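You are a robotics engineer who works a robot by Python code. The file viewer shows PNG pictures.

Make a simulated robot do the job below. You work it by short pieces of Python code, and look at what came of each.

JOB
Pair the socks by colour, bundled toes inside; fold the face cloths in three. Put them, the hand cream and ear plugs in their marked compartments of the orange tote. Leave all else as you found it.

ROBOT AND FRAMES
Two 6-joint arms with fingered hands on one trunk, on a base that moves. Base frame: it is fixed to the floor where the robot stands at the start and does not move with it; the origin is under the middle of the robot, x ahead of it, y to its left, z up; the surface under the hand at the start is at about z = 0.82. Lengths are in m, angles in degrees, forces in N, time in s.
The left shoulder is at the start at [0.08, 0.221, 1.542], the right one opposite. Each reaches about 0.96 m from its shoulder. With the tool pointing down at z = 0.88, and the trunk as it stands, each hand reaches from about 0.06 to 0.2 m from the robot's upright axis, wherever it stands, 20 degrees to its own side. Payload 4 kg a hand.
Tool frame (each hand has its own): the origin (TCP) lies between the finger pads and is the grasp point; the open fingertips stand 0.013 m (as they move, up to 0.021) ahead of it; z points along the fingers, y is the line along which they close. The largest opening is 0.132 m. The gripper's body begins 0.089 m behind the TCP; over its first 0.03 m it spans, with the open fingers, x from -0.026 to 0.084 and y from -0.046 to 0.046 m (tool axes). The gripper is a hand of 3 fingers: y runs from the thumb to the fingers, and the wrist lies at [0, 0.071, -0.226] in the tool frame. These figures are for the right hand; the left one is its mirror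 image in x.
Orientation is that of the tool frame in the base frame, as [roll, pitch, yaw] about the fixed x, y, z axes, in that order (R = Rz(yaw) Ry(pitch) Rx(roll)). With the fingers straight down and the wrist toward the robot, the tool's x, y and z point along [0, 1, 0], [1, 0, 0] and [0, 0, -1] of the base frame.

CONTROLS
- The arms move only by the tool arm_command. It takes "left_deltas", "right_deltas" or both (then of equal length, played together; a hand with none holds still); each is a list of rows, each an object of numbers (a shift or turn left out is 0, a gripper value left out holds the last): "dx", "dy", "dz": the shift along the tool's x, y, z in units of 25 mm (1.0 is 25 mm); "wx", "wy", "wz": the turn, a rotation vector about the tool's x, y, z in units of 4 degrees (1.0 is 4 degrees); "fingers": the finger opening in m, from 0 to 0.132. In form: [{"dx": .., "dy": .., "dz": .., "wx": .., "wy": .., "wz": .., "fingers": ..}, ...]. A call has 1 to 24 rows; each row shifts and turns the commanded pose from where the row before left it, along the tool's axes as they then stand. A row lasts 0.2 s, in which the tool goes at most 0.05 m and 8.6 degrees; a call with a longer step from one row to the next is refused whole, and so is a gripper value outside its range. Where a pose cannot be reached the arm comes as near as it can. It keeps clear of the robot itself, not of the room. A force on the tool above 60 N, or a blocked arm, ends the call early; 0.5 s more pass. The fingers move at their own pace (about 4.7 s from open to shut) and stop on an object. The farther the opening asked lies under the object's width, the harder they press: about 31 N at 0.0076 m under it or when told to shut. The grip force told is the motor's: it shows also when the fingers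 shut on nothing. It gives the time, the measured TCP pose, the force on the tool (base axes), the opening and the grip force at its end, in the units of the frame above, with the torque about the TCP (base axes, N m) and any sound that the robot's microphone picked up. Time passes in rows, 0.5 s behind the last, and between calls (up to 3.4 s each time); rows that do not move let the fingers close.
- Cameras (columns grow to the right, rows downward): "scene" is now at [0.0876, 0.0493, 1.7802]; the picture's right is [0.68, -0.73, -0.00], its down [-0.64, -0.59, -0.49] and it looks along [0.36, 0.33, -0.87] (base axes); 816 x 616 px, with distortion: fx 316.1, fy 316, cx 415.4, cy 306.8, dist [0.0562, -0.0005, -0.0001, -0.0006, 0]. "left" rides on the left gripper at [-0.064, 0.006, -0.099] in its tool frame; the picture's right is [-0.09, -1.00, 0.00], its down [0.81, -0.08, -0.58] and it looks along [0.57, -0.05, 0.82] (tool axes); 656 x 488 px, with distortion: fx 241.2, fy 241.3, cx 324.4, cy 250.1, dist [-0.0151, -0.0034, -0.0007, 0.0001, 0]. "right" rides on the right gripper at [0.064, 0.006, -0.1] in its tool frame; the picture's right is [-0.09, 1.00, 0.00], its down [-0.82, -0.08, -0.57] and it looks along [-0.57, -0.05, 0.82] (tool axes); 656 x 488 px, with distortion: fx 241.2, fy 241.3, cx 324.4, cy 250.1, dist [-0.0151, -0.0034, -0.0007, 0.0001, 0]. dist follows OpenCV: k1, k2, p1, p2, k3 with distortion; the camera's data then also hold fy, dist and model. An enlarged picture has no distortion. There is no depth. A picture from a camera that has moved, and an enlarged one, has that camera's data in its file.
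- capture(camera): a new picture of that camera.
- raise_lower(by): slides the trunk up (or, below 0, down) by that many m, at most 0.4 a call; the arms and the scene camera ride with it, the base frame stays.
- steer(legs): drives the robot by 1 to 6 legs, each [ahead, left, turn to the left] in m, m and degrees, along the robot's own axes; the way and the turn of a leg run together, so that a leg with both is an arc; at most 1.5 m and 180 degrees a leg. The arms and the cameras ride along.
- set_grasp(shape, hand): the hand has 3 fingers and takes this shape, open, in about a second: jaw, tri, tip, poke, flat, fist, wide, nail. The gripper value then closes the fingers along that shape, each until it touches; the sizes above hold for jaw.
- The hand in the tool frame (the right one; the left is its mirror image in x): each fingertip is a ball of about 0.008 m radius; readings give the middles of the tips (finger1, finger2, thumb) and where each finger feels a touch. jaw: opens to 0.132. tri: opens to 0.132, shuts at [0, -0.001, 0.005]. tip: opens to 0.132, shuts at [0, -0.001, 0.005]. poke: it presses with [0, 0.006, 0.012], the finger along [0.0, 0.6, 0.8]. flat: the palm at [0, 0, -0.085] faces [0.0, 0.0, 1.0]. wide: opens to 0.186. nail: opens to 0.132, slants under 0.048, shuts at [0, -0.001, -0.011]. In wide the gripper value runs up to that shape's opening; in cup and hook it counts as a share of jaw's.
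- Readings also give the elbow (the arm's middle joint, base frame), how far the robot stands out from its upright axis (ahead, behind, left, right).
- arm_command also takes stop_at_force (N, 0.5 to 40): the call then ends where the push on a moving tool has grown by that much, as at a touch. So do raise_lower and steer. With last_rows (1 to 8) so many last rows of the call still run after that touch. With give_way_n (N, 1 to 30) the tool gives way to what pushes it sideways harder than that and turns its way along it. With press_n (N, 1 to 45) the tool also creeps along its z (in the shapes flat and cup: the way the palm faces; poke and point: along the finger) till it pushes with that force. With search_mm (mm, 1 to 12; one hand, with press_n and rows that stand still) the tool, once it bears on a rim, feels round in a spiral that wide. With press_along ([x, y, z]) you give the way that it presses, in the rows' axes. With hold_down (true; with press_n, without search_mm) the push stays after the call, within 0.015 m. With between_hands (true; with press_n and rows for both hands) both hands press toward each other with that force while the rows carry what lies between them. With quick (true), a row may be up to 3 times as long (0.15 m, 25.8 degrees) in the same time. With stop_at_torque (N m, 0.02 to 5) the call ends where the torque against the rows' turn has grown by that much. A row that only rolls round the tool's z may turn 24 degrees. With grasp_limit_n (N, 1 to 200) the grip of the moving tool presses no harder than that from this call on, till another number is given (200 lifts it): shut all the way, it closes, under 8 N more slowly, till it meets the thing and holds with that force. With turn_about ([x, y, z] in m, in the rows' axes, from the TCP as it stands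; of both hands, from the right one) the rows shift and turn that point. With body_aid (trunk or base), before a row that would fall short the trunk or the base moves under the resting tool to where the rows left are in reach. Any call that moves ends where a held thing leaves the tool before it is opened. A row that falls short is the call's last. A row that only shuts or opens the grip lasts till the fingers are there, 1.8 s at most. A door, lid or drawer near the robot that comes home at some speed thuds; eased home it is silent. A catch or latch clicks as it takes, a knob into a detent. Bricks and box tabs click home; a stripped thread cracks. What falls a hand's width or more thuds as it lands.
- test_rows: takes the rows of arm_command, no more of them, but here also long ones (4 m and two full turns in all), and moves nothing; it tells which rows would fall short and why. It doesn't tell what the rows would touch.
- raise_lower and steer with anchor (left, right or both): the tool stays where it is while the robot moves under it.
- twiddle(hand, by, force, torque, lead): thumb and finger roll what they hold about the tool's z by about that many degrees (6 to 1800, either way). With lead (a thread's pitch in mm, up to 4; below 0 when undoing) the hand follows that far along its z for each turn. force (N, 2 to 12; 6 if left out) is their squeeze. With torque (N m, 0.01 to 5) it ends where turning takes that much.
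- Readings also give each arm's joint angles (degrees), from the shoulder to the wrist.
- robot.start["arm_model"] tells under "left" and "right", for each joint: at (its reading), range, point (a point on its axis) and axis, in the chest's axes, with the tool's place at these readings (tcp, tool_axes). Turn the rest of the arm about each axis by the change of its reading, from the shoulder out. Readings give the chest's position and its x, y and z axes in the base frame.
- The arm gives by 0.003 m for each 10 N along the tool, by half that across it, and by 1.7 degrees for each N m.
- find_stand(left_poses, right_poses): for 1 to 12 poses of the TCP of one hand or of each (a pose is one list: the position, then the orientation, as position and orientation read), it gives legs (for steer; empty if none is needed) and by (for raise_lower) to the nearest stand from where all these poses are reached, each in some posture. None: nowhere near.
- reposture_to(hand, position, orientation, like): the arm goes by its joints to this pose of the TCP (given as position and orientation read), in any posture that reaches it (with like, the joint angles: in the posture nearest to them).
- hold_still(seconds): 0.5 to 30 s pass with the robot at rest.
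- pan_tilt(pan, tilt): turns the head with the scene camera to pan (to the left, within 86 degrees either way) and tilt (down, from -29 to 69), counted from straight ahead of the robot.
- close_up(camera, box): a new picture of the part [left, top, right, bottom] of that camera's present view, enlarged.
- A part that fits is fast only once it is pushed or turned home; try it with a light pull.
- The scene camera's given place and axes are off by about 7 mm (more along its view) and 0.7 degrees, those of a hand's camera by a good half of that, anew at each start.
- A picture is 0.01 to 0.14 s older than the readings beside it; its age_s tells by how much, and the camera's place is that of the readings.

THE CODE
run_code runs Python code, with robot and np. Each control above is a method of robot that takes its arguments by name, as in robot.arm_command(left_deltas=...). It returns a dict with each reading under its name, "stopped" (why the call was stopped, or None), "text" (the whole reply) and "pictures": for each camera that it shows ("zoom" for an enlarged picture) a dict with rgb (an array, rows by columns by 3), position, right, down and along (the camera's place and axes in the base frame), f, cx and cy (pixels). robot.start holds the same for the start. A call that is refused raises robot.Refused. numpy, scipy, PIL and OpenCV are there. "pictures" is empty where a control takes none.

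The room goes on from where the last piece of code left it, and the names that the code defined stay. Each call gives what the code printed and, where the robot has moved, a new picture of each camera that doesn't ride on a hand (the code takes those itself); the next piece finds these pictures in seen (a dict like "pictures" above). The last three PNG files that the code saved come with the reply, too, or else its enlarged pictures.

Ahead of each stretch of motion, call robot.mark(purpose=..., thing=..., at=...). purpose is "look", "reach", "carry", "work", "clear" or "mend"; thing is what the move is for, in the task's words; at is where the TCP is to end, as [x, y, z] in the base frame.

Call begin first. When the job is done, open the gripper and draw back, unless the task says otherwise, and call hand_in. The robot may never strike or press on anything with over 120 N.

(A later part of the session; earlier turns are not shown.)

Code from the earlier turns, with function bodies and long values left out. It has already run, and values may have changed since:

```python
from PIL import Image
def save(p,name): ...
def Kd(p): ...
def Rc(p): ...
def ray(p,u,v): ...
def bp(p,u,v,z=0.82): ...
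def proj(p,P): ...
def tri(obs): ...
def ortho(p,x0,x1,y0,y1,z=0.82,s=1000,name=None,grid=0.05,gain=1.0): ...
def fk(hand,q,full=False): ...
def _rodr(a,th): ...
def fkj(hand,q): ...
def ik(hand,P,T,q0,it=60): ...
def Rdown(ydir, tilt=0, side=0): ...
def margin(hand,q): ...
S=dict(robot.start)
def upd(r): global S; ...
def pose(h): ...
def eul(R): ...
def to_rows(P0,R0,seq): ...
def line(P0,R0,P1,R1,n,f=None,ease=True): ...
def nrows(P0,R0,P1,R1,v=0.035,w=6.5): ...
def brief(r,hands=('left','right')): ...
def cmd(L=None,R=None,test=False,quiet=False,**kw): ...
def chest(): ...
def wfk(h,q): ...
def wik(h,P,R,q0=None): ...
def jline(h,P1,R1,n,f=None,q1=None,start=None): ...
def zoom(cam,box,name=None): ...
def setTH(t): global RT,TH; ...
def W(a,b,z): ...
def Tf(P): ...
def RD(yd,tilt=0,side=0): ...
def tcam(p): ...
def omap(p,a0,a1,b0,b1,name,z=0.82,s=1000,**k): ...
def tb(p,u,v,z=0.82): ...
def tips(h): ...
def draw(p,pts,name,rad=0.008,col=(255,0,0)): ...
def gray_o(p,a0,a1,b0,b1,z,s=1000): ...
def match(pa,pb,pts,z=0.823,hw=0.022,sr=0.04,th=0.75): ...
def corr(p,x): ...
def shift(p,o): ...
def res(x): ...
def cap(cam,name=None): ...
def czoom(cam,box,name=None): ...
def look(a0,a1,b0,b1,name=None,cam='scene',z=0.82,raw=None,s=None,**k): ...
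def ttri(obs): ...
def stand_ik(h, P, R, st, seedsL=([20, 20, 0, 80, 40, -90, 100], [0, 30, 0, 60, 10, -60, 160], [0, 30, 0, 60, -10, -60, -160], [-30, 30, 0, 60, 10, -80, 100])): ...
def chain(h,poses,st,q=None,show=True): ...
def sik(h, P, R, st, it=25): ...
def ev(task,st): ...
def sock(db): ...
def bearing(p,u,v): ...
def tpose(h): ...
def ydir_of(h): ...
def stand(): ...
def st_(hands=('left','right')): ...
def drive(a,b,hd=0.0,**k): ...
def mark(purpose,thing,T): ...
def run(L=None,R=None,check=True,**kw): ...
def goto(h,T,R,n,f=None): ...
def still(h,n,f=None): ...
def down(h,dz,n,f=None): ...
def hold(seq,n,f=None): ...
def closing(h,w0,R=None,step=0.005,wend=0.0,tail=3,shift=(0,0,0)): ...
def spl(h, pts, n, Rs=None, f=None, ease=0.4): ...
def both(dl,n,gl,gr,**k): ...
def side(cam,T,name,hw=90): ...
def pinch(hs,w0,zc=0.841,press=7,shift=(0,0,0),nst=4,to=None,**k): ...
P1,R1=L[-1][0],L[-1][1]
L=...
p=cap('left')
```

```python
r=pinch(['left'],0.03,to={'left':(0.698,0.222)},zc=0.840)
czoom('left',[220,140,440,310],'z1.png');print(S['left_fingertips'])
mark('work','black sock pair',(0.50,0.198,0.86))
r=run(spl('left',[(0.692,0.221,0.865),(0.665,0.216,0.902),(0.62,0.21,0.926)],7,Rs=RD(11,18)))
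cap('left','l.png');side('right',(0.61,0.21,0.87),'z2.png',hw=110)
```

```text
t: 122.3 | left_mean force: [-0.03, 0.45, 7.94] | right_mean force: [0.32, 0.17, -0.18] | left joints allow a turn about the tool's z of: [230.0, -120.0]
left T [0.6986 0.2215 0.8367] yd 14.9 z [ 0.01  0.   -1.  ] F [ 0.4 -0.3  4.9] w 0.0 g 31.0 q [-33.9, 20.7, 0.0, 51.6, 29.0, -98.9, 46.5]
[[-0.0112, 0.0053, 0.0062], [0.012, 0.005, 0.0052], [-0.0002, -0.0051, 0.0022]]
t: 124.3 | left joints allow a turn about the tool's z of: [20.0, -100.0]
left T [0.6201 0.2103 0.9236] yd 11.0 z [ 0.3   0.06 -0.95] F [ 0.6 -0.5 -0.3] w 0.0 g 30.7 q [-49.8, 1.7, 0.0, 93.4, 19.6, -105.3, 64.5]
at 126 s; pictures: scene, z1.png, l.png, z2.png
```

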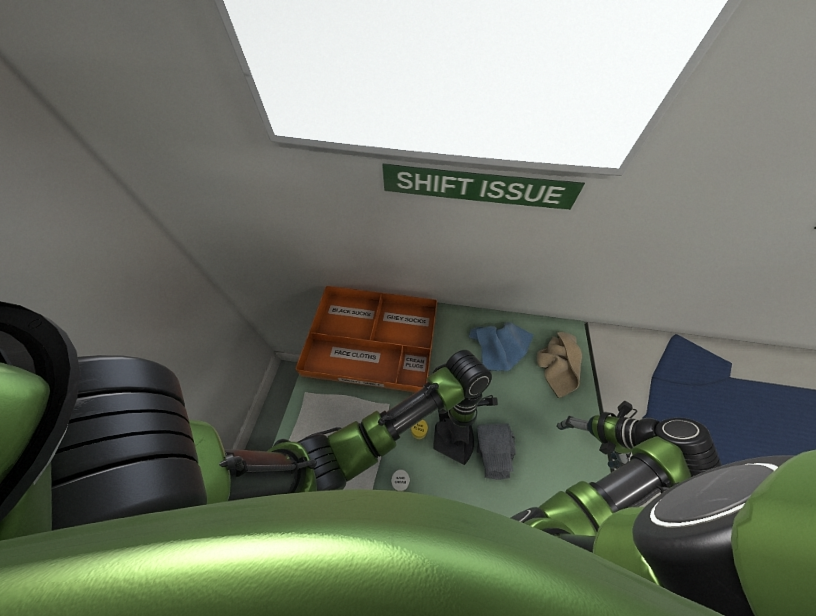

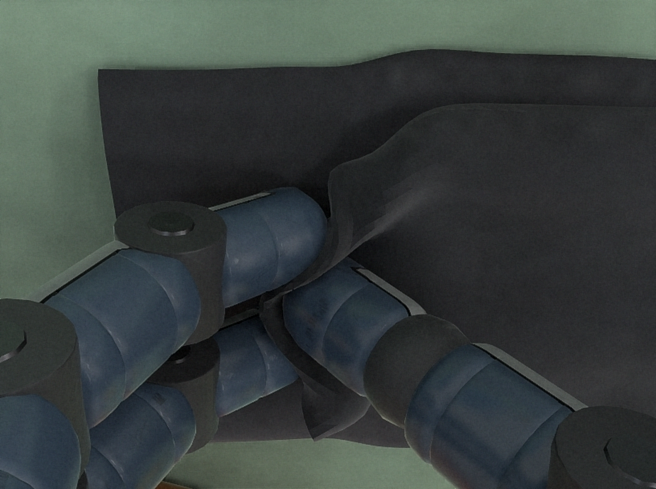

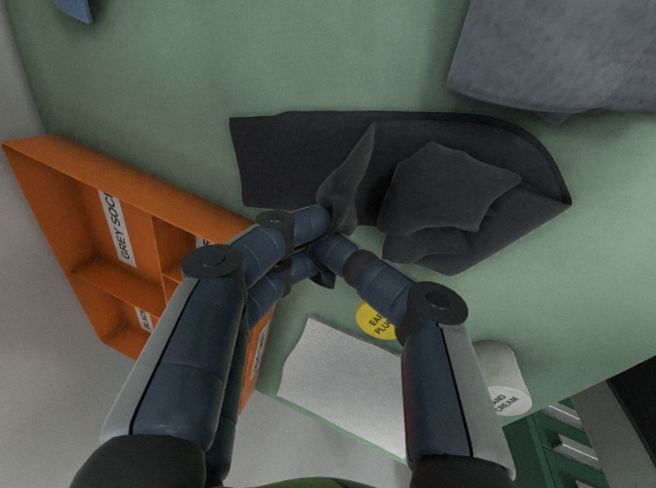

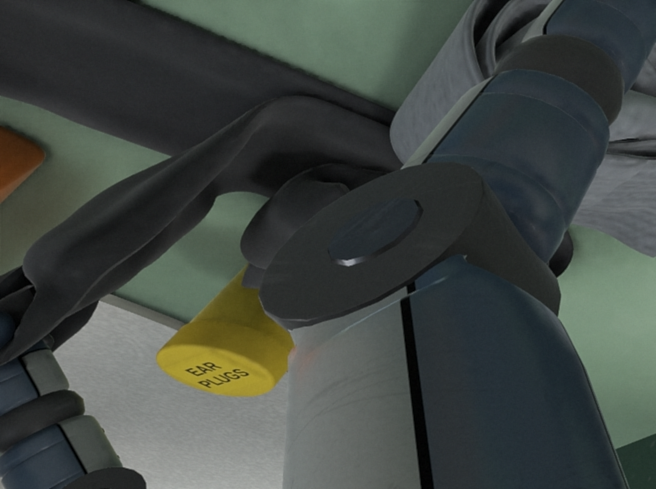

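```python
r=run(spl('left',[(0.58,0.205,0.929),(0.54,0.2,0.91),(0.513,0.198,0.88),(0.503,0.197,0.858)],10,Rs=RD(4,25)))
P1,R1=pose('left')
mark('clear','black sock pair',(0.488,0.197,0.857))
r=run([(P1+W(-0.003*i,0,-0.0003*i),R1,0.03) for i in(1,2,3,4,5)])
cap('left','l0.png')
mark('reach','lower black sock cuff',(0.692,0.221,0.838))
L=spl('left',[(0.483,0.197,0.895),(0.54,0.205,0.925),(0.655,0.217,0.90),(0.694,0.222,0.858)],14,Rs=[RD(6,24),RD(10,24),RD(14,10),RD(15,0.8)],f=0.036)
r=run(L)
p=cap('left');draw(p,[t-np.array([0,0,0.023]) for t in tips('left')],'l.png')
zK7=look(0.42,0.77,-0.02,0.36,'o0.png',z=0.828,gain=1.7)
```

```text
t: 128.9 | left joints allow a turn about the tool's z of: [60.0, -80.0]
left T [0.5023 0.1969 0.8577] yd 3.9 z [ 0.42  0.03 -0.91] F [ 0.5 -0.5  0.1] w 0.0 g 31.5 q [-71.0, -6.2, 0.0, 90.4, 14.5, -88.3, 74.1]
t: 130.4 | left joints allow a turn about the tool's z of: [60.0, -80.0]
left T [0.4879 0.1962 0.8565] yd 4.0 z [ 0.42  0.03 -0.91] F [ 0.2 -0.4 -0.2] w 0.0296 g 0.0 q [-73.4, -6.7, 0.0, 90.7, 14.7, -87.4, 76.4]
t: 133.9 | left joints allow a turn about the tool's z of: [230.0, -120.0]
left T [0.6934 0.2218 0.8586] yd 15.0 z [ 0.01 -0.   -1.  ] F [ 0.5 -0.  -0.2] w 0.0354 g 0.0 q [-34.2, 17.9, 0.0, 59.7, 29.7, -103.3, 49.4]
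at 134 s; pictures: scene, l0.png, l.png, o0.png
```

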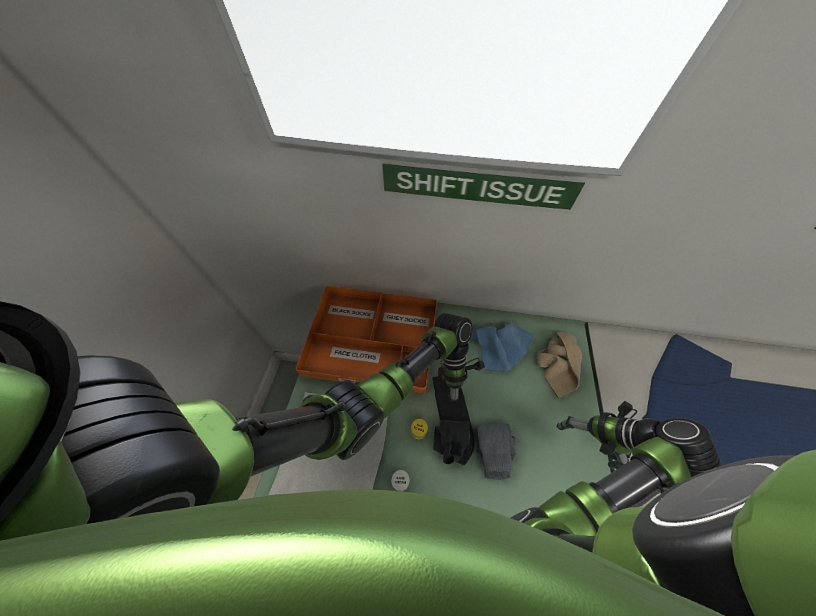

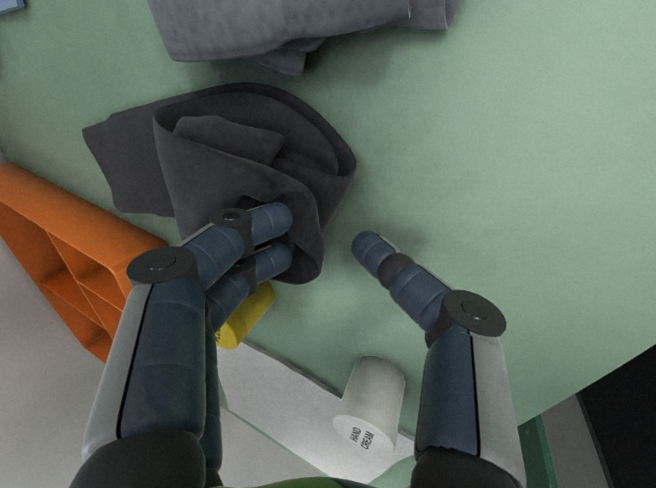

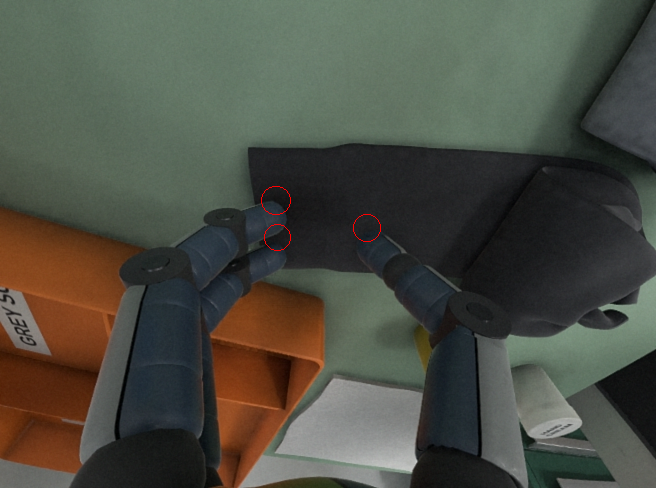

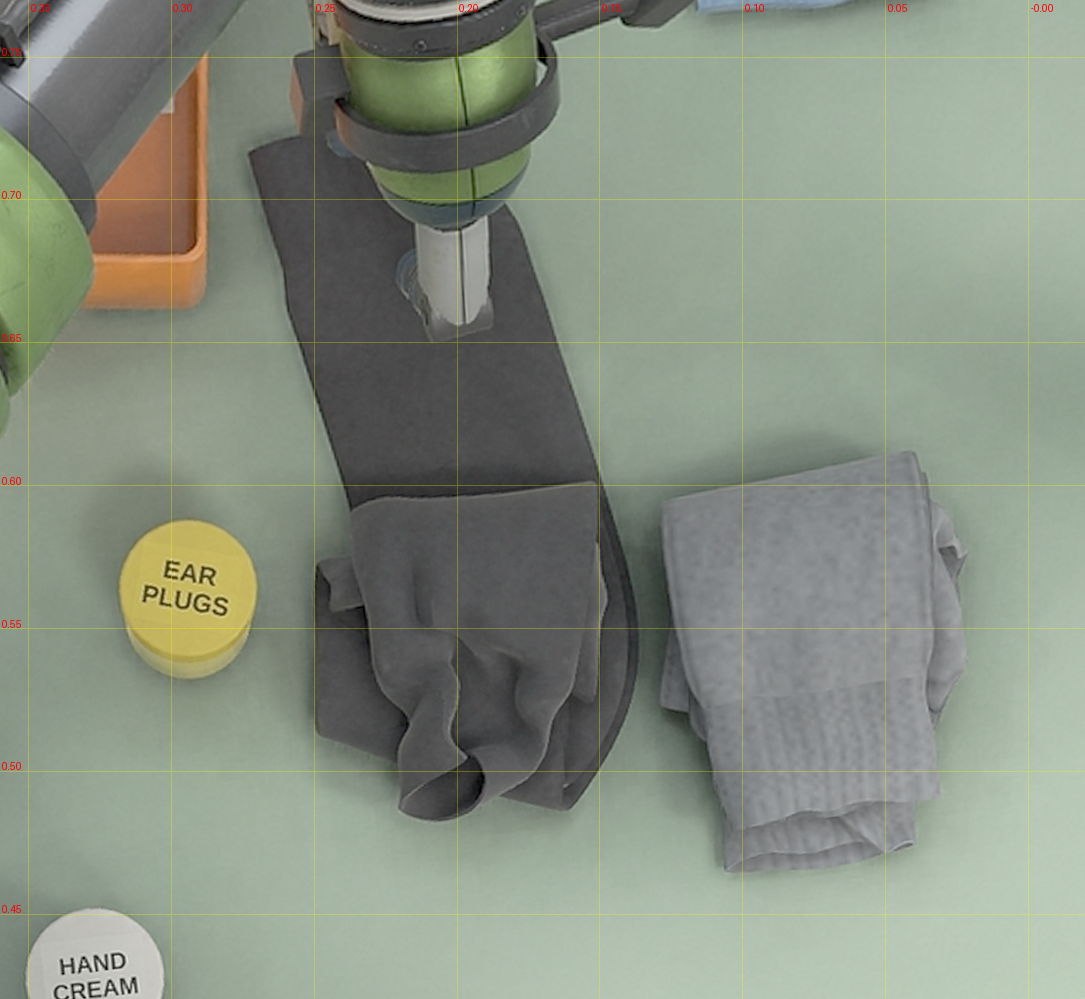

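```python
r=pinch(['left'],0.036,to={'left':(0.698,0.225)},zc=0.839,shift=(-0.006,-0.0015,0))
czoom('left',[220,140,440,310],'z1.png');print(S['left_fingertips'])
mark('work','black sock pair',(0.50,0.19,0.865))
r=run(spl('left',[(0.687,0.222,0.865),(0.662,0.215,0.902),(0.62,0.207,0.924)],7,Rs=RD(11,18)))
cap('left','l.png');side('right',(0.61,0.21,0.87),'z2.png',hw=110)
```

```text
t: 137.2 | left_mean force: [1.57, 1.35, 7.13] | right_mean force: [-0.53, 0.25, -0.07] | left joints allow a turn about the tool's z of: [230.0, -120.0]
left T [0.694  0.2231 0.8305] yd 15.0 z [ 0.02 -0.   -1.  ] F [1.9 1.  7.2] w 0.0064 g 31.0 q [-34.1, 20.1, 0.0, 51.4, 29.0, -98.0, 46.2]
[[-0.0125, 0.0012, 0.0018], [0.0129, 0.0018, -0.0001], [0.001, 0.0015, -0.0027]]
t: 138.4 | left joints allow a turn about the tool's z of: [30.0, -110.0] | stopped in row 4 (left hand): the held thing left the tool; the commanded pose is now the measured one
left T [0.6745 0.2194 0.8836] yd 13.0 z [ 0.15  0.03 -0.99] F [ 0.7 -0.6 -0.2] w 0.0 g 2.6 q [-39.0, 10.7, 0.0, 75.2, 25.3, -104.6, 54.4]
at 138 s; pictures: scene, z1.png, l.png, z2.png
```

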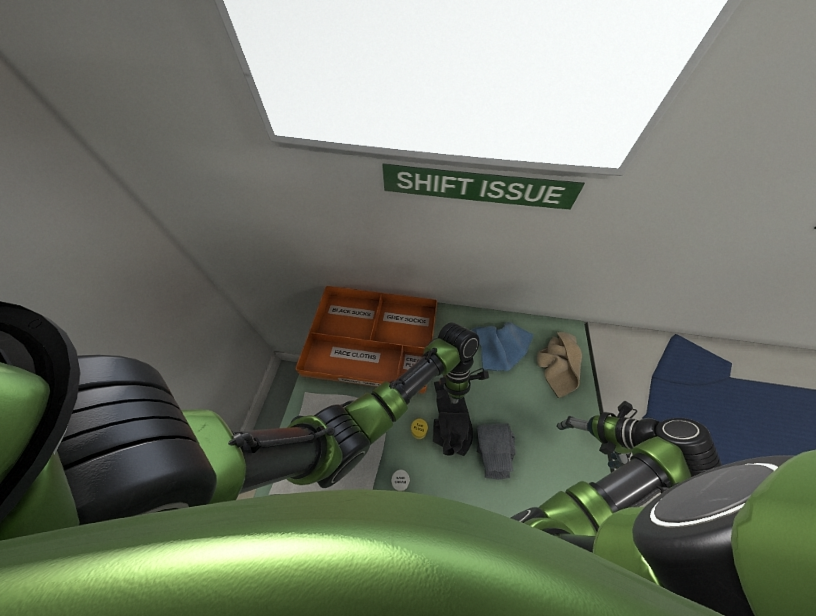

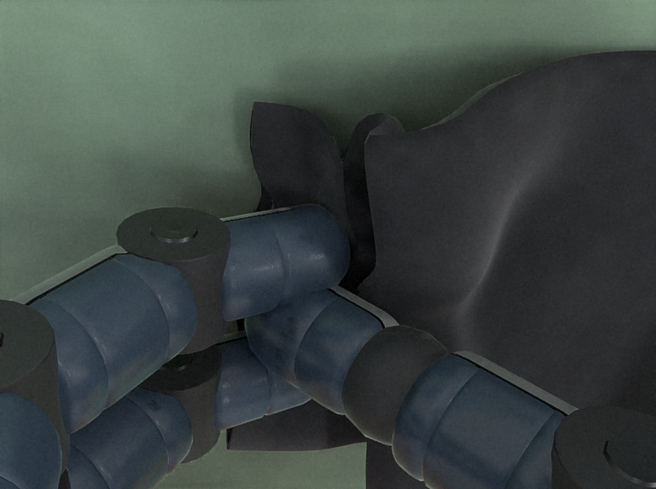

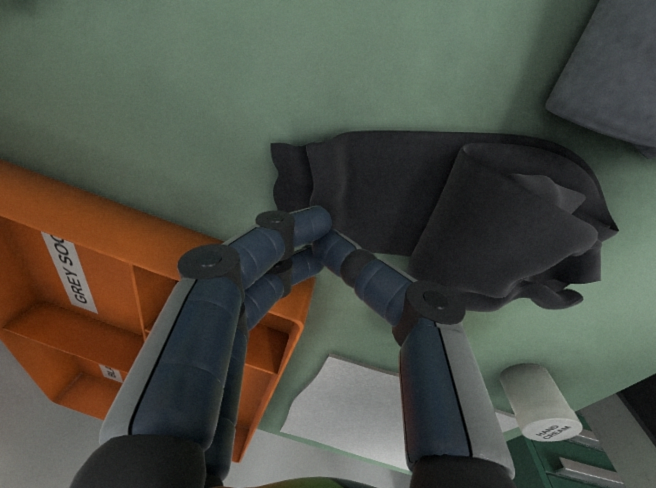

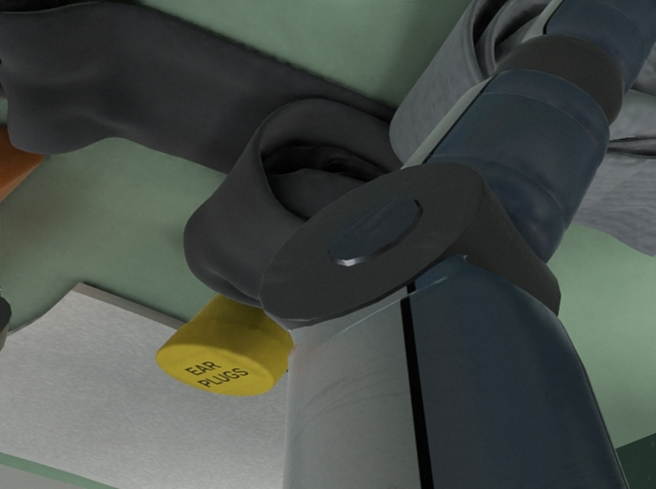

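```python
p=cap('left');omap(p,0.5,0.80,0.10,0.32,'o1.png',z=0.826,s=3000,grid=0.02,gain=1.8)
side('right',(0.72,0.225,0.83),'z2.png',hw=70)
zK7=look(0.45,0.8,0.08,0.36,'o0.png',z=0.828,gain=1.7)
```

```text
at 138 s; pictures: o1.png, z2.png, o0.png
```

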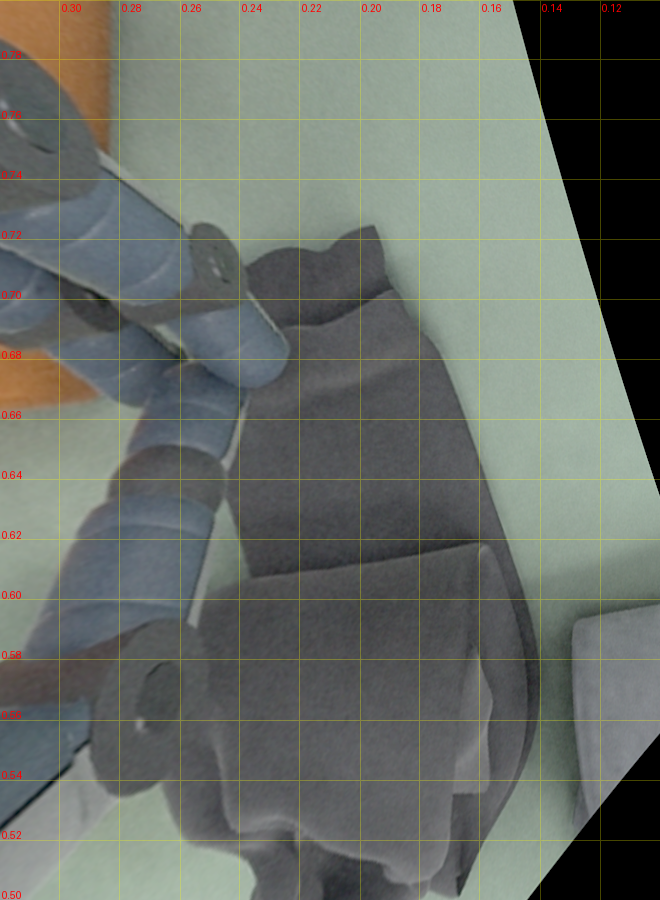

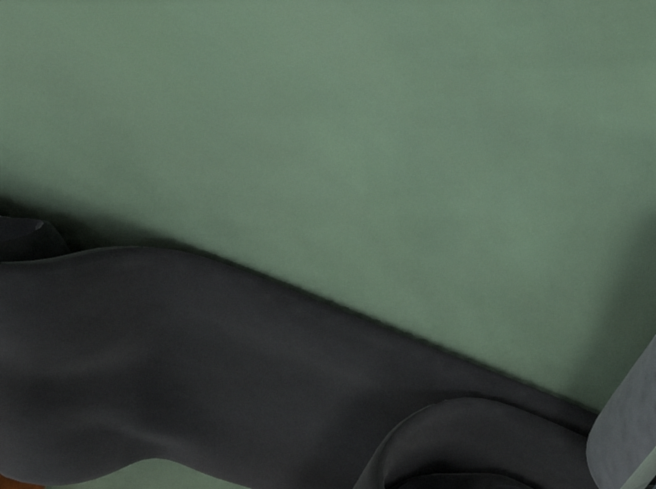

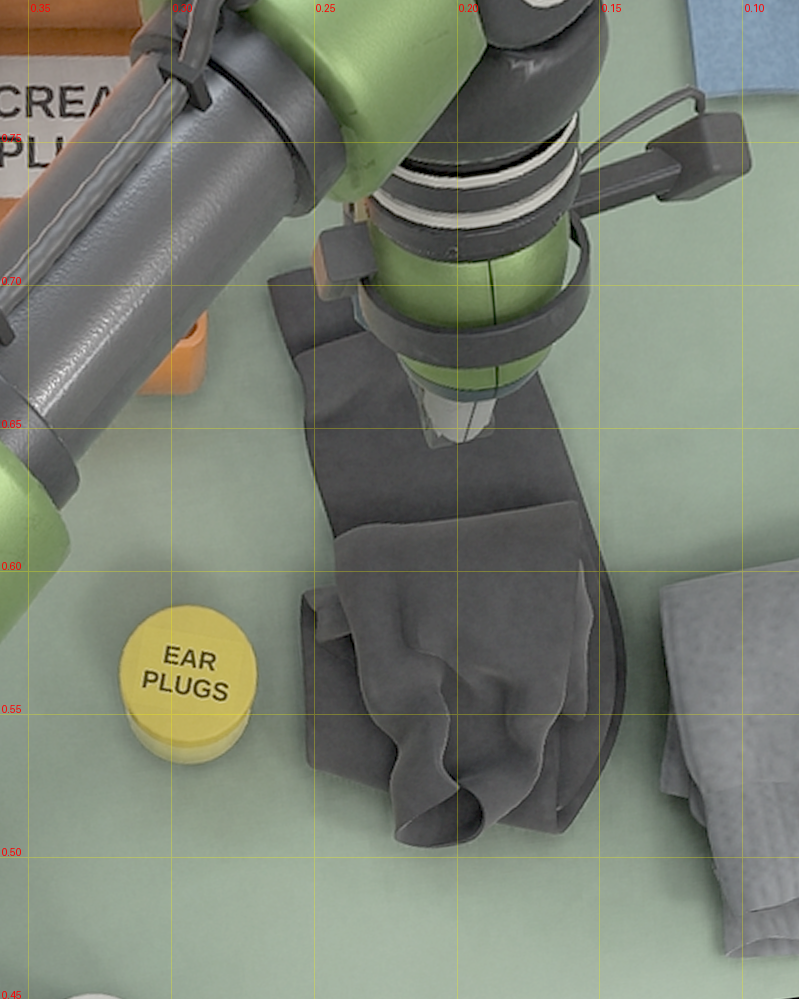

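```python
mark('mend','lower black sock cuff',(0.69,0.221,0.838))
L=spl('left',[(0.688,0.221,0.872),(0.692,0.222,0.853)],4,Rs=RD(15,0.8),f=0.05)
L=hold(L,3,0.05)
r=run(L)
p=cap('left');draw(p,[t-np.array([0,0,0.018]) for t in tips('left')],'l.png')
r=pinch(['left'],0.05,zc=0.839,shift=(-0.012,-0.003,0),press=6,grasp_limit_n=16)
czoom('left',[220,140,440,310],'z1.png');print(S['left_fingertips'])
```

```text
t: 140.1 | left_mean force: [0.52, -0.18, -0.28] | right_mean force: [0.15, 0.14, 0.25] | left joints allow a turn about the tool's z of: [230.0, -110.0]
left T [0.6922 0.2219 0.8531] yd 15.1 z [ 0.01  0.   -1.  ] F [ 0.5 -0.3  0. ] w 0.0504 g 0.1 q [-34.4, 18.1, 0.0, 58.4, 29.6, -102.4, 49.2]
t: 143.8 | left_mean force: [0.92, 1.14, 8.84] | right_mean force: [0.33, 0.34, 0.31] | left joints allow a turn about the tool's z of: [230.0, -110.0]
left T [0.6809 0.2185 0.8323] yd 15.1 z [ 0.02  0.   -1.  ] F [ 1.2  0.9 10. ] w 0.0115 g 15.5 q [-35.5, 18.4, 0.0, 54.2, 29.7, -98.4, 48.2]
[[-0.0119, 0.0093, 0.003], [0.0114, 0.0093, 0.0036], [0.0006, -0.0059, 0.0001]]
at 144 s; pictures: scene, l.png, z1.png
```

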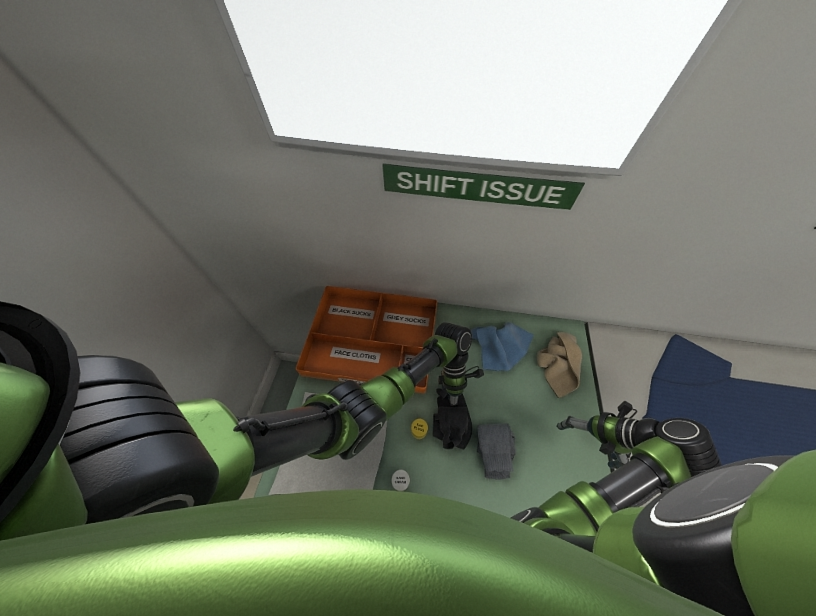

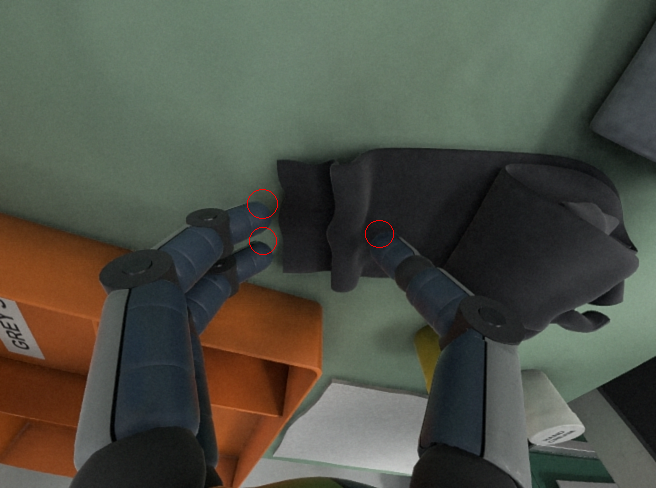

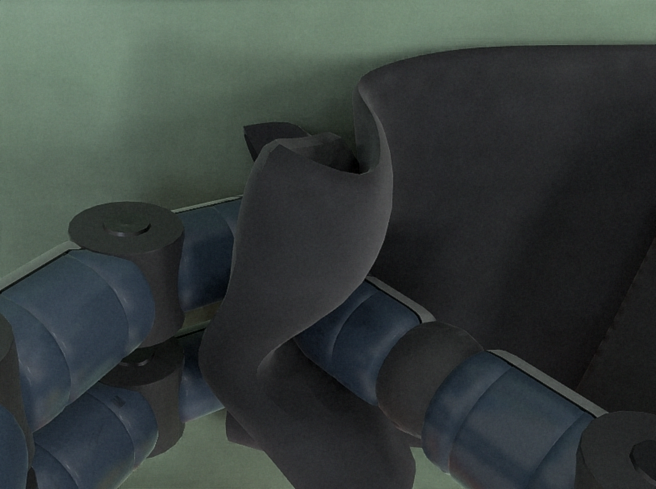

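```python
mark('work','black sock pair',(0.575,0.2,0.872))
r=run(spl('left',[(0.677,0.217,0.862),(0.655,0.213,0.888),(0.615,0.207,0.895),(0.585,0.203,0.885),(0.572,0.2,0.874)],12,Rs=RD(5,30)))
cap('left','l.png');side('right',(0.59,0.21,0.86),'z2.png',hw=110)
```

```text
t: 146.8 | left joints allow a turn about the tool's z of: [260.0, -90.0]
left T [0.5708 0.2008 0.8714] yd 4.6 z [ 0.5   0.04 -0.87] F [ 0.3 -0.6  0.5] w 0.007 g 16.0 q [-63.4, -3.9, 0.0, 89.8, 9.3, -89.8, 67.9]
at 147 s; pictures: scene, l.png, z2.png
```

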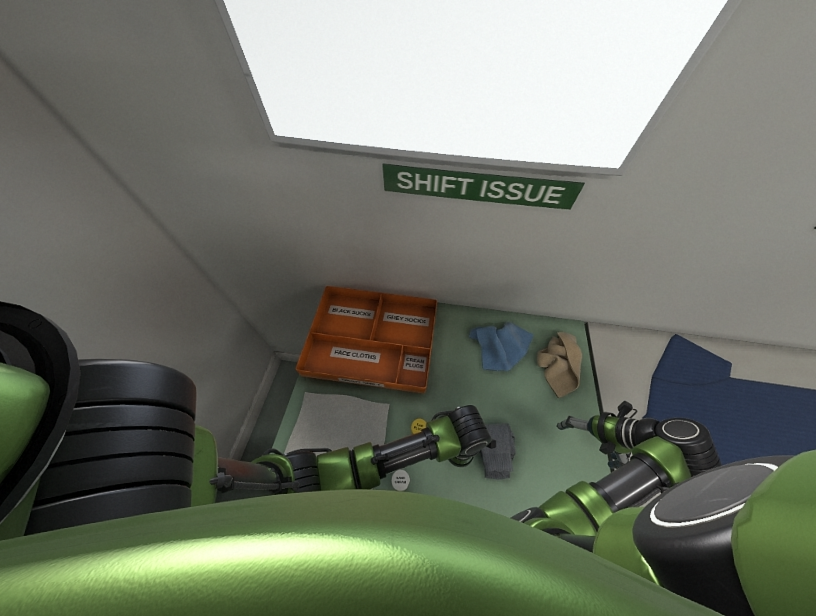

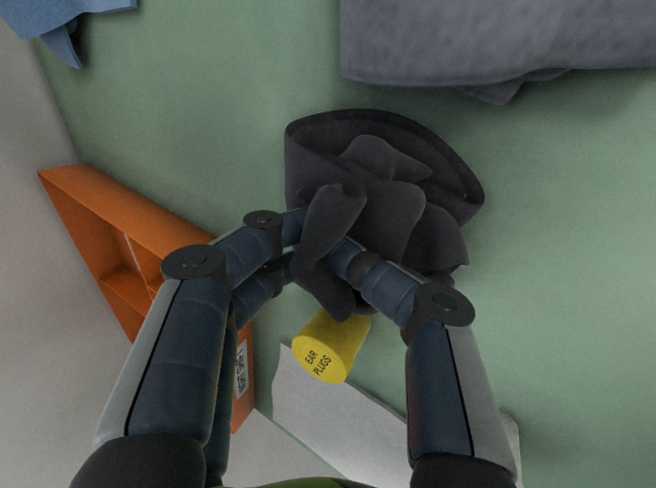

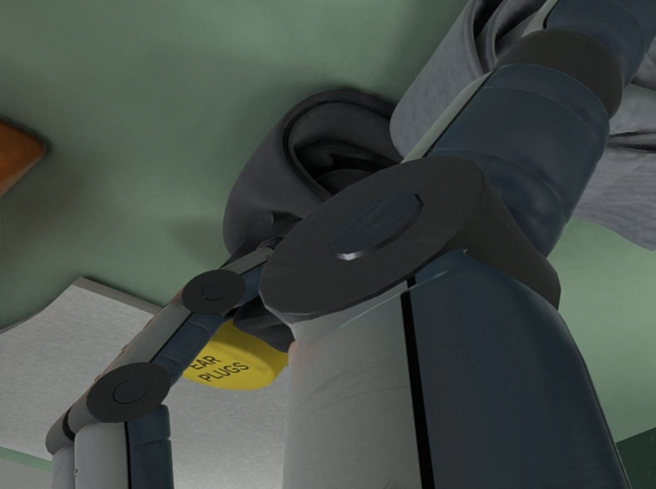

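```python
P1,R1=pose('left')
L=[(P1+W(-0.0028*i,0,0),R1,0.036) for i in(1,2,3,4,5)]
r=run(L)
cap('left','l0.png')
r=run(spl('left',[(0.535,0.199,0.871),(0.51,0.198,0.868)],6,Rs=RD(5,14)))
cap('left','l.png');side('right',(0.56,0.21,0.86),'z2.png',hw=110)
```

```text
t: 149.3 | left joints allow a turn about the tool's z of: [70.0, -90.0]
left T [0.5566 0.2011 0.8708] yd 4.7 z [ 0.49  0.04 -0.87] F [ 0.7 -1.1  0.3] w 0.0248 g 1.4 q [-65.4, -4.8, 0.0, 90.7, 9.6, -89.4, 69.9]
t: 151.0 | left joints allow a turn about the tool's z of: [40.0, -90.0]
left T [0.5099 0.1973 0.868 ] yd 5.2 z [ 0.24  0.02 -0.97] F [ 0.5 -0.8  0.4] w 0.0258 g 0.8 q [-62.7, -4.2, 0.0, 90.4, 24.1, -95.8, 68.3]
at 151 s; pictures: scene, l0.png, l.png, z2.png
```

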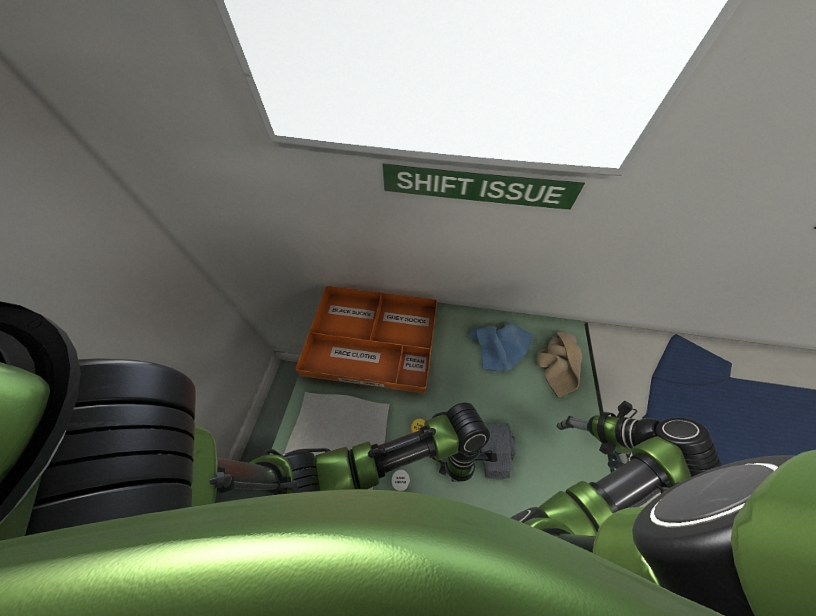

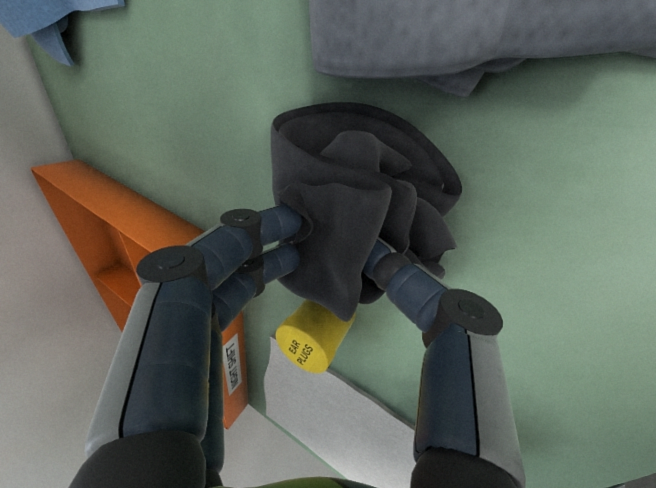

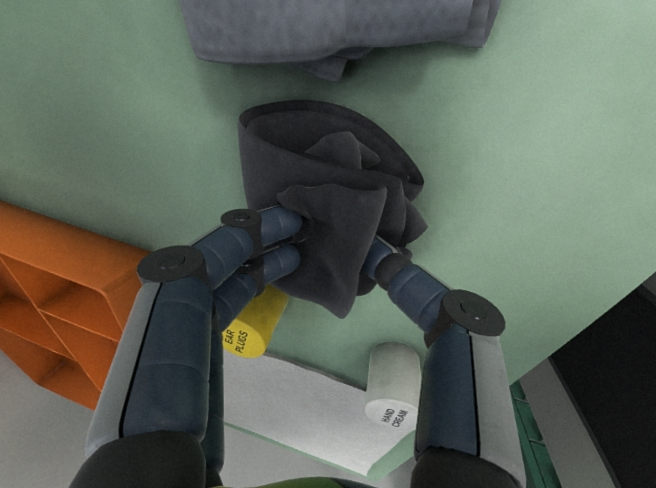

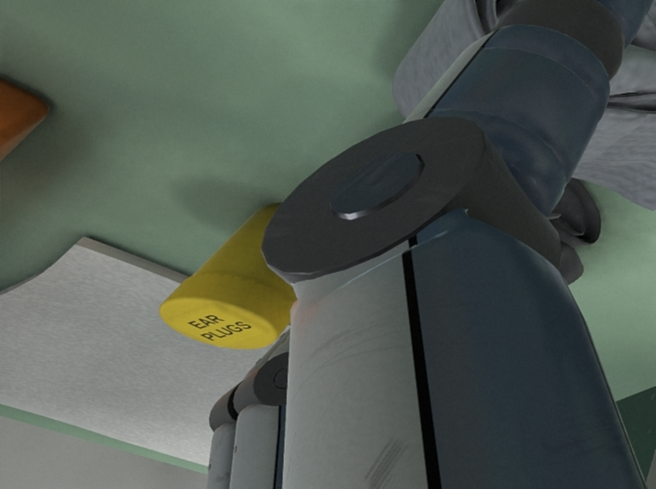

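```python
p=czoom('left',[220,140,440,330]);Image.fromarray((255*(p['rgb']/255.)**0.6).astype(np.uint8)).save('z1.png');print(S['left_fingertips']);print(r['text'])
side('right',(0.50,0.2,0.86),'z2.png',hw=160)
```

```text
[[-0.0117, 0.018, 0.0048], [0.0122, 0.0178, 0.005], [0.0007, -0.0217, 0.0035]]
t: 151.0
left_position: [0.447, 0.3148, 0.868]
left_orientation: [165.9, 0.2, 109.1]
left_wrist_force: [0.7, -0.7, 0.4]
left_torque: [0.13, 0.04, 0.04]
left_width: 0.0258
left_grasp_force: 0.8
left_shape: jaw
left_fingertips: [[-0.0117, 0.018, 0.0048], [0.0122, 0.0178, 0.005], [0.0007, -0.0217, 0.0035]]
left_joint angles: [-62.7, -4.2, 0.0, 90.4, 24.1, -95.8, 68.3]
left_elbow: [0.235, 0.575, 1.165]
right_position: [0.5829, 0.0217, 0.9391]
right_orientation: [179.3, 0.1, -14.1]
right_wrist_force: [0.3, 0.0, 0.1]
right_torque: [0.01, 0.05, 0.03]
right_width: 0.1109
right_grasp_force: 0.1
right_shape: jaw
right_fingertips: [[0.0112, 0.0633, 0.0057], [-0.0116, 0.0626, 0.0049], [-0.0002, -0.0648, 0.004]]
right_joint angles: [54.5, -11.8, 0.0, 108.1, 37.5, -111.4, 72.8]
right_elbow: [0.304, 0.181, 1.167]
left joints allow a turn about the tool's z of: [40.0, -90.0]
trunk travel left (down, up): [-0.794, 0.046]
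robot x, y, heading: [0.2047, 0.3488, 13.7]
stands out: [0.37, 0.29, 0.32, 0.54]
chest position: [0.2053, 0.349, 1.5416]
chest axes: [[0.9708, 0.2401, -0.0009], [-0.2401, 0.9708, 0.0008], [0.0011, -0.0006, 1.0]]
head pan, tilt: [8.0, 58.1]
at 151 s; pictures: z1.png, z2.png
```

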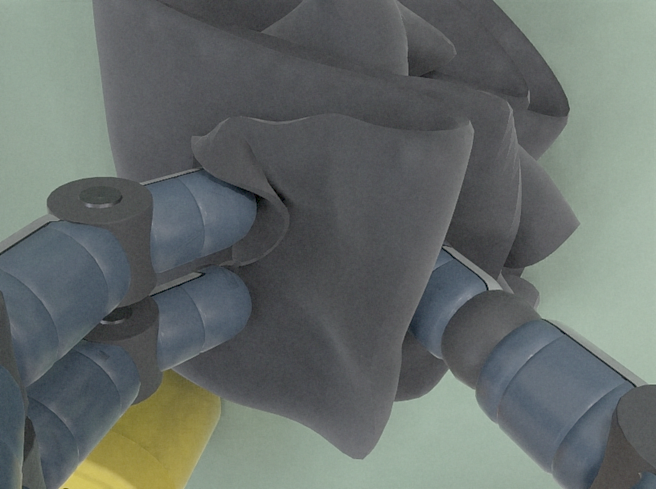

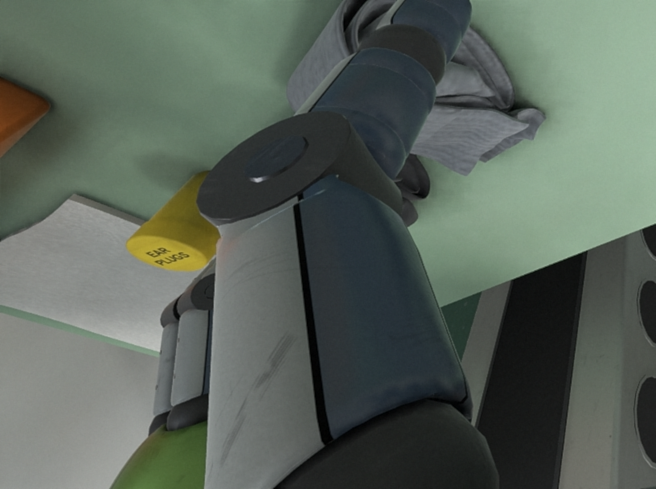

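```python
P1,R1=pose('left')
L=line(P1,R1,P1+W(-0.022,0,0.003),RD(5,2),9,0.072,ease=False)
r=run(L,grasp_limit_n=200)
p=czoom('left',[160,90,520,360]);Image.fromarray((255*(p['rgb']/255.)**0.6).astype(np.uint8)).save('z1.png');print(S['left_fingertips'])
```

```text
t: 153.2 | left joints allow a turn about the tool's z of: [30.0, -100.0]
left T [0.4881 0.1974 0.8709] yd 5.2 z [ 0.03  0.   -1.  ] F [ 0.8 -0.6  0.2] w 0.0723 g 0.0 q [-58.6, -2.5, 0.0, 87.8, 34.3, -101.7, 66.0]
[[-0.0118, 0.0443, 0.0048], [0.0122, 0.0443, 0.0043], [0.0, -0.0452, 0.0044]]
at 153 s; pictures: scene, z1.png
```

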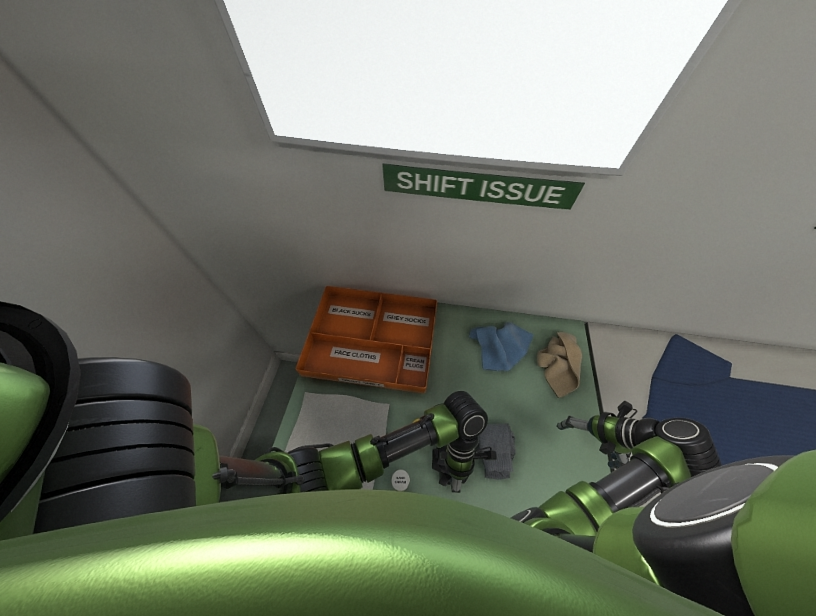

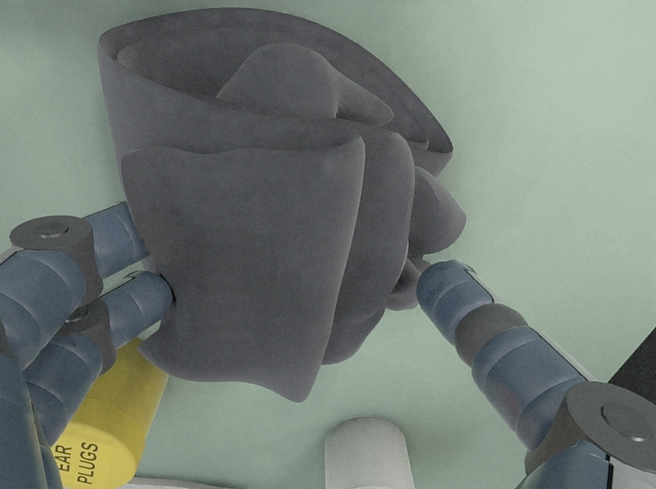

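```python
L=spl('left',[(0.47,0.197,0.882),(0.44,0.197,0.884),(0.405,0.197,0.876)],9,Rs=RD(15,2))
L=[(p,R,0.05 if i>3 else None) for i,(p,R,_) in enumerate(L)]
r=run(L)
p=czoom('left',[100,60,520,380]);Image.fromarray((255*(p['rgb']/255.)**0.6).astype(np.uint8)).save('z1.png')
```

```text
t: 155.7 | left joints allow a turn about the tool's z of: [50.0, -70.0]
left T [0.4046 0.1978 0.8755] yd 15.0 z [ 0.04  0.01 -1.  ] F [ 0.4 -0.4 -0.3] w 0.0499 g 0.1 q [-71.1, -9.6, 0.0, 95.6, 37.6, -89.2, 84.6]
at 156 s; pictures: scene, z1.png
```

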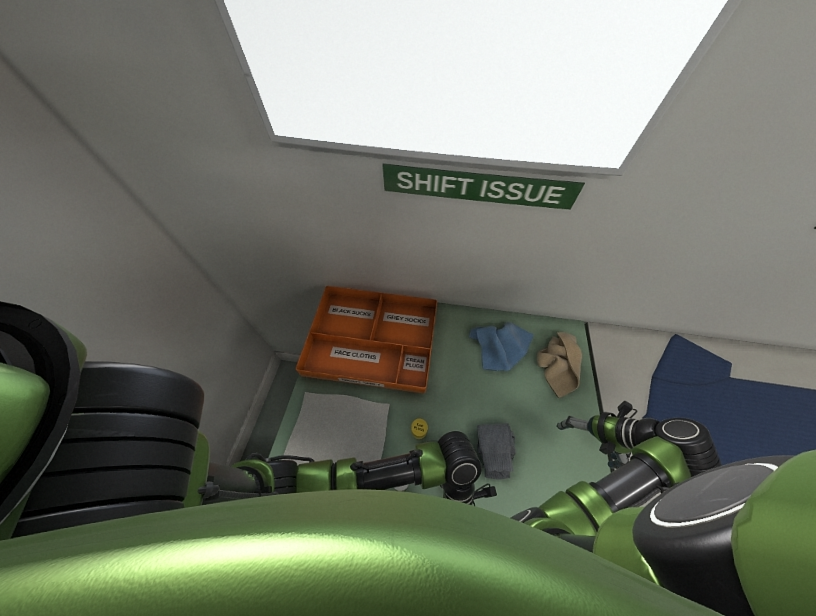

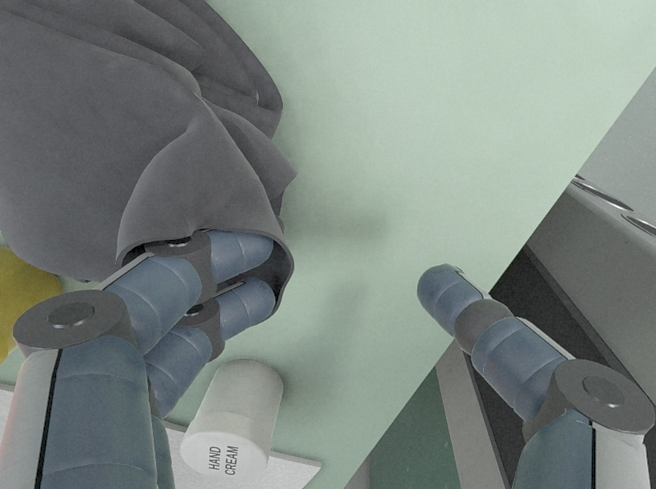

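```python
mark('clear','black sock pair',(0.42,0.198,0.925))
r=run(spl('left',[(0.413,0.198,0.895),(0.42,0.199,0.925)],6,Rs=RD(25,2)))
p=cap('left');Image.fromarray((255*(p['rgb']/255.)**0.7).astype(np.uint8)).save('z1.png')
```

```text
t: 157.7 | left joints allow a turn about the tool's z of: [40.0, -70.0]
left T [0.4203 0.1997 0.9252] yd 24.7 z [ 0.03  0.02 -1.  ] F [ 0.5 -0.2 -0.3] w 0.0499 g 0.1 q [-68.1, -11.4, 0.0, 105.5, 37.9, -91.7, 95.0]
at 158 s; pictures: scene, z1.png
```

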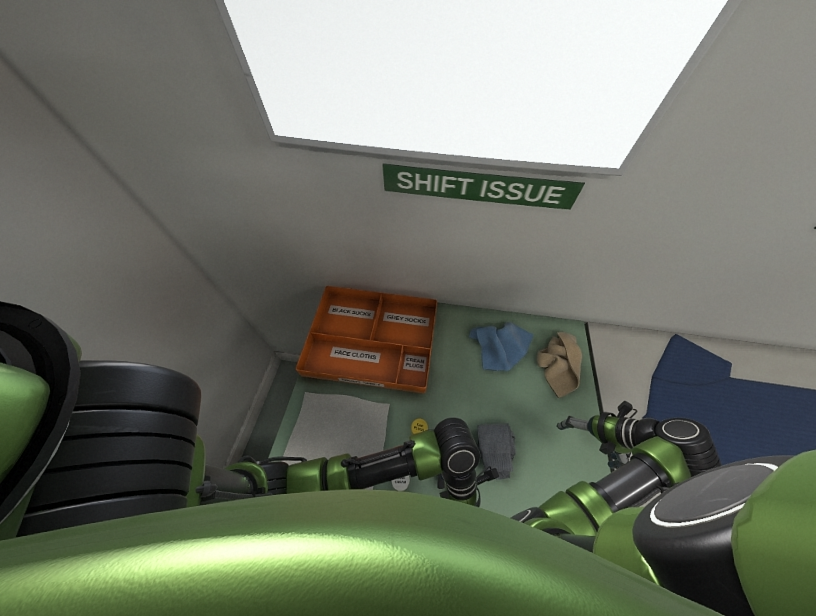

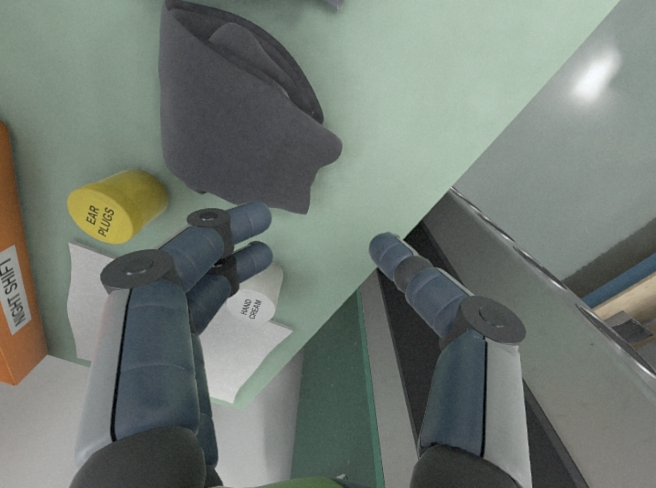

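```python
omap(p,0.38,0.62,0.08,0.34,'o1.png',z=0.84,s=3000,grid=0.02,gain=1.8)
q=czoom('left',[140,0,400,230]);Image.fromarray((255*(q['rgb']/255.)**0.6).astype(np.uint8)).save('z1.png')
for uv,z in [((166,0),0.83),((165,175),0.845),((200,192),0.83),((306,213),0.83),((340,150),0.83),((323,118),0.826),((255,22),0.824)]: print(uv,tb(p,*uv,z).round(3))
```

```text
(166, 0) [0.556 0.151 0.83 ]
(165, 175) [0.531 0.251 0.845]
(200, 192) [0.509 0.26  0.83 ]
(306, 213) [0.422 0.231 0.83 ]
(340, 150) [0.424 0.172 0.83 ]
(323, 118) [0.446 0.16  0.826]
(255, 22) [0.508 0.135 0.824]
at 158 s; pictures: o1.png, z1.png
```

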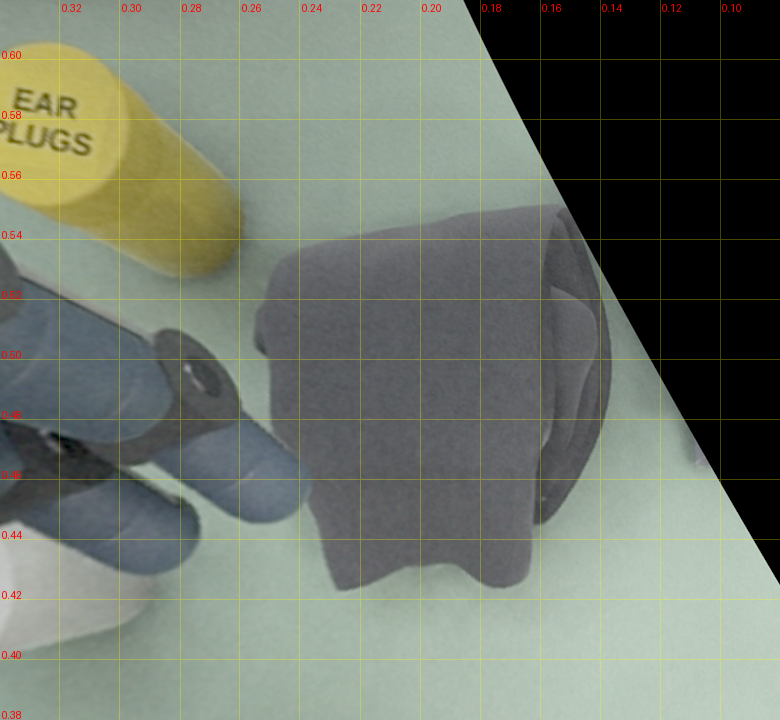

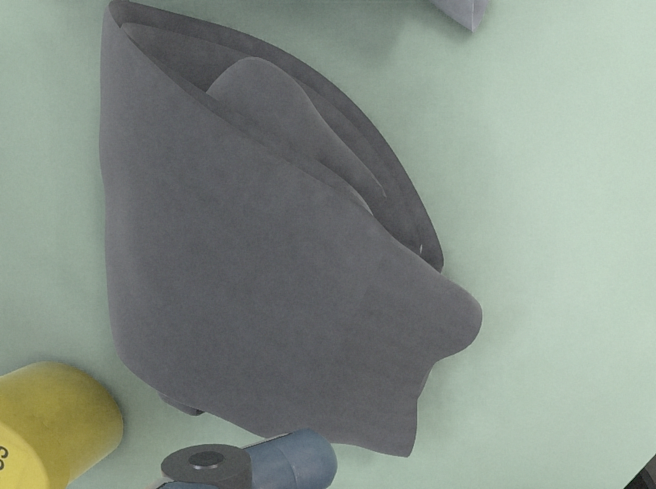

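```python
mark('reach','black sock bundle',(0.492,0.196,0.836))
L=spl('left',[(0.465,0.197,0.922),(0.492,0.196,0.885)],13,Rs=RD(88,0.5),f=0.122)
r=run(L)
p=cap('left');I=draw(p,[np.r_[t[:2],0.83] for t in tips('left')],'l.png');print([Tf(t).round(3) for t in tips('left')])
```

```text
t: 161.1 | left joints allow a turn about the tool's z of: [100.0, -20.0]
left T [0.4917 0.1948 0.8852] yd 88.1 z [ 0.  0. -1.] F [ 0.   0.2 -0.4] w 0.1234 g 0.1 q [-61.8, -15.2, 0.0, 101.7, 23.7, -53.0, 141.3]
[array([0.506, 0.264, 0.879]), array([0.482, 0.264, 0.879]), array([0.489, 0.125, 0.881])]
at 161 s; pictures: scene, l.png
```

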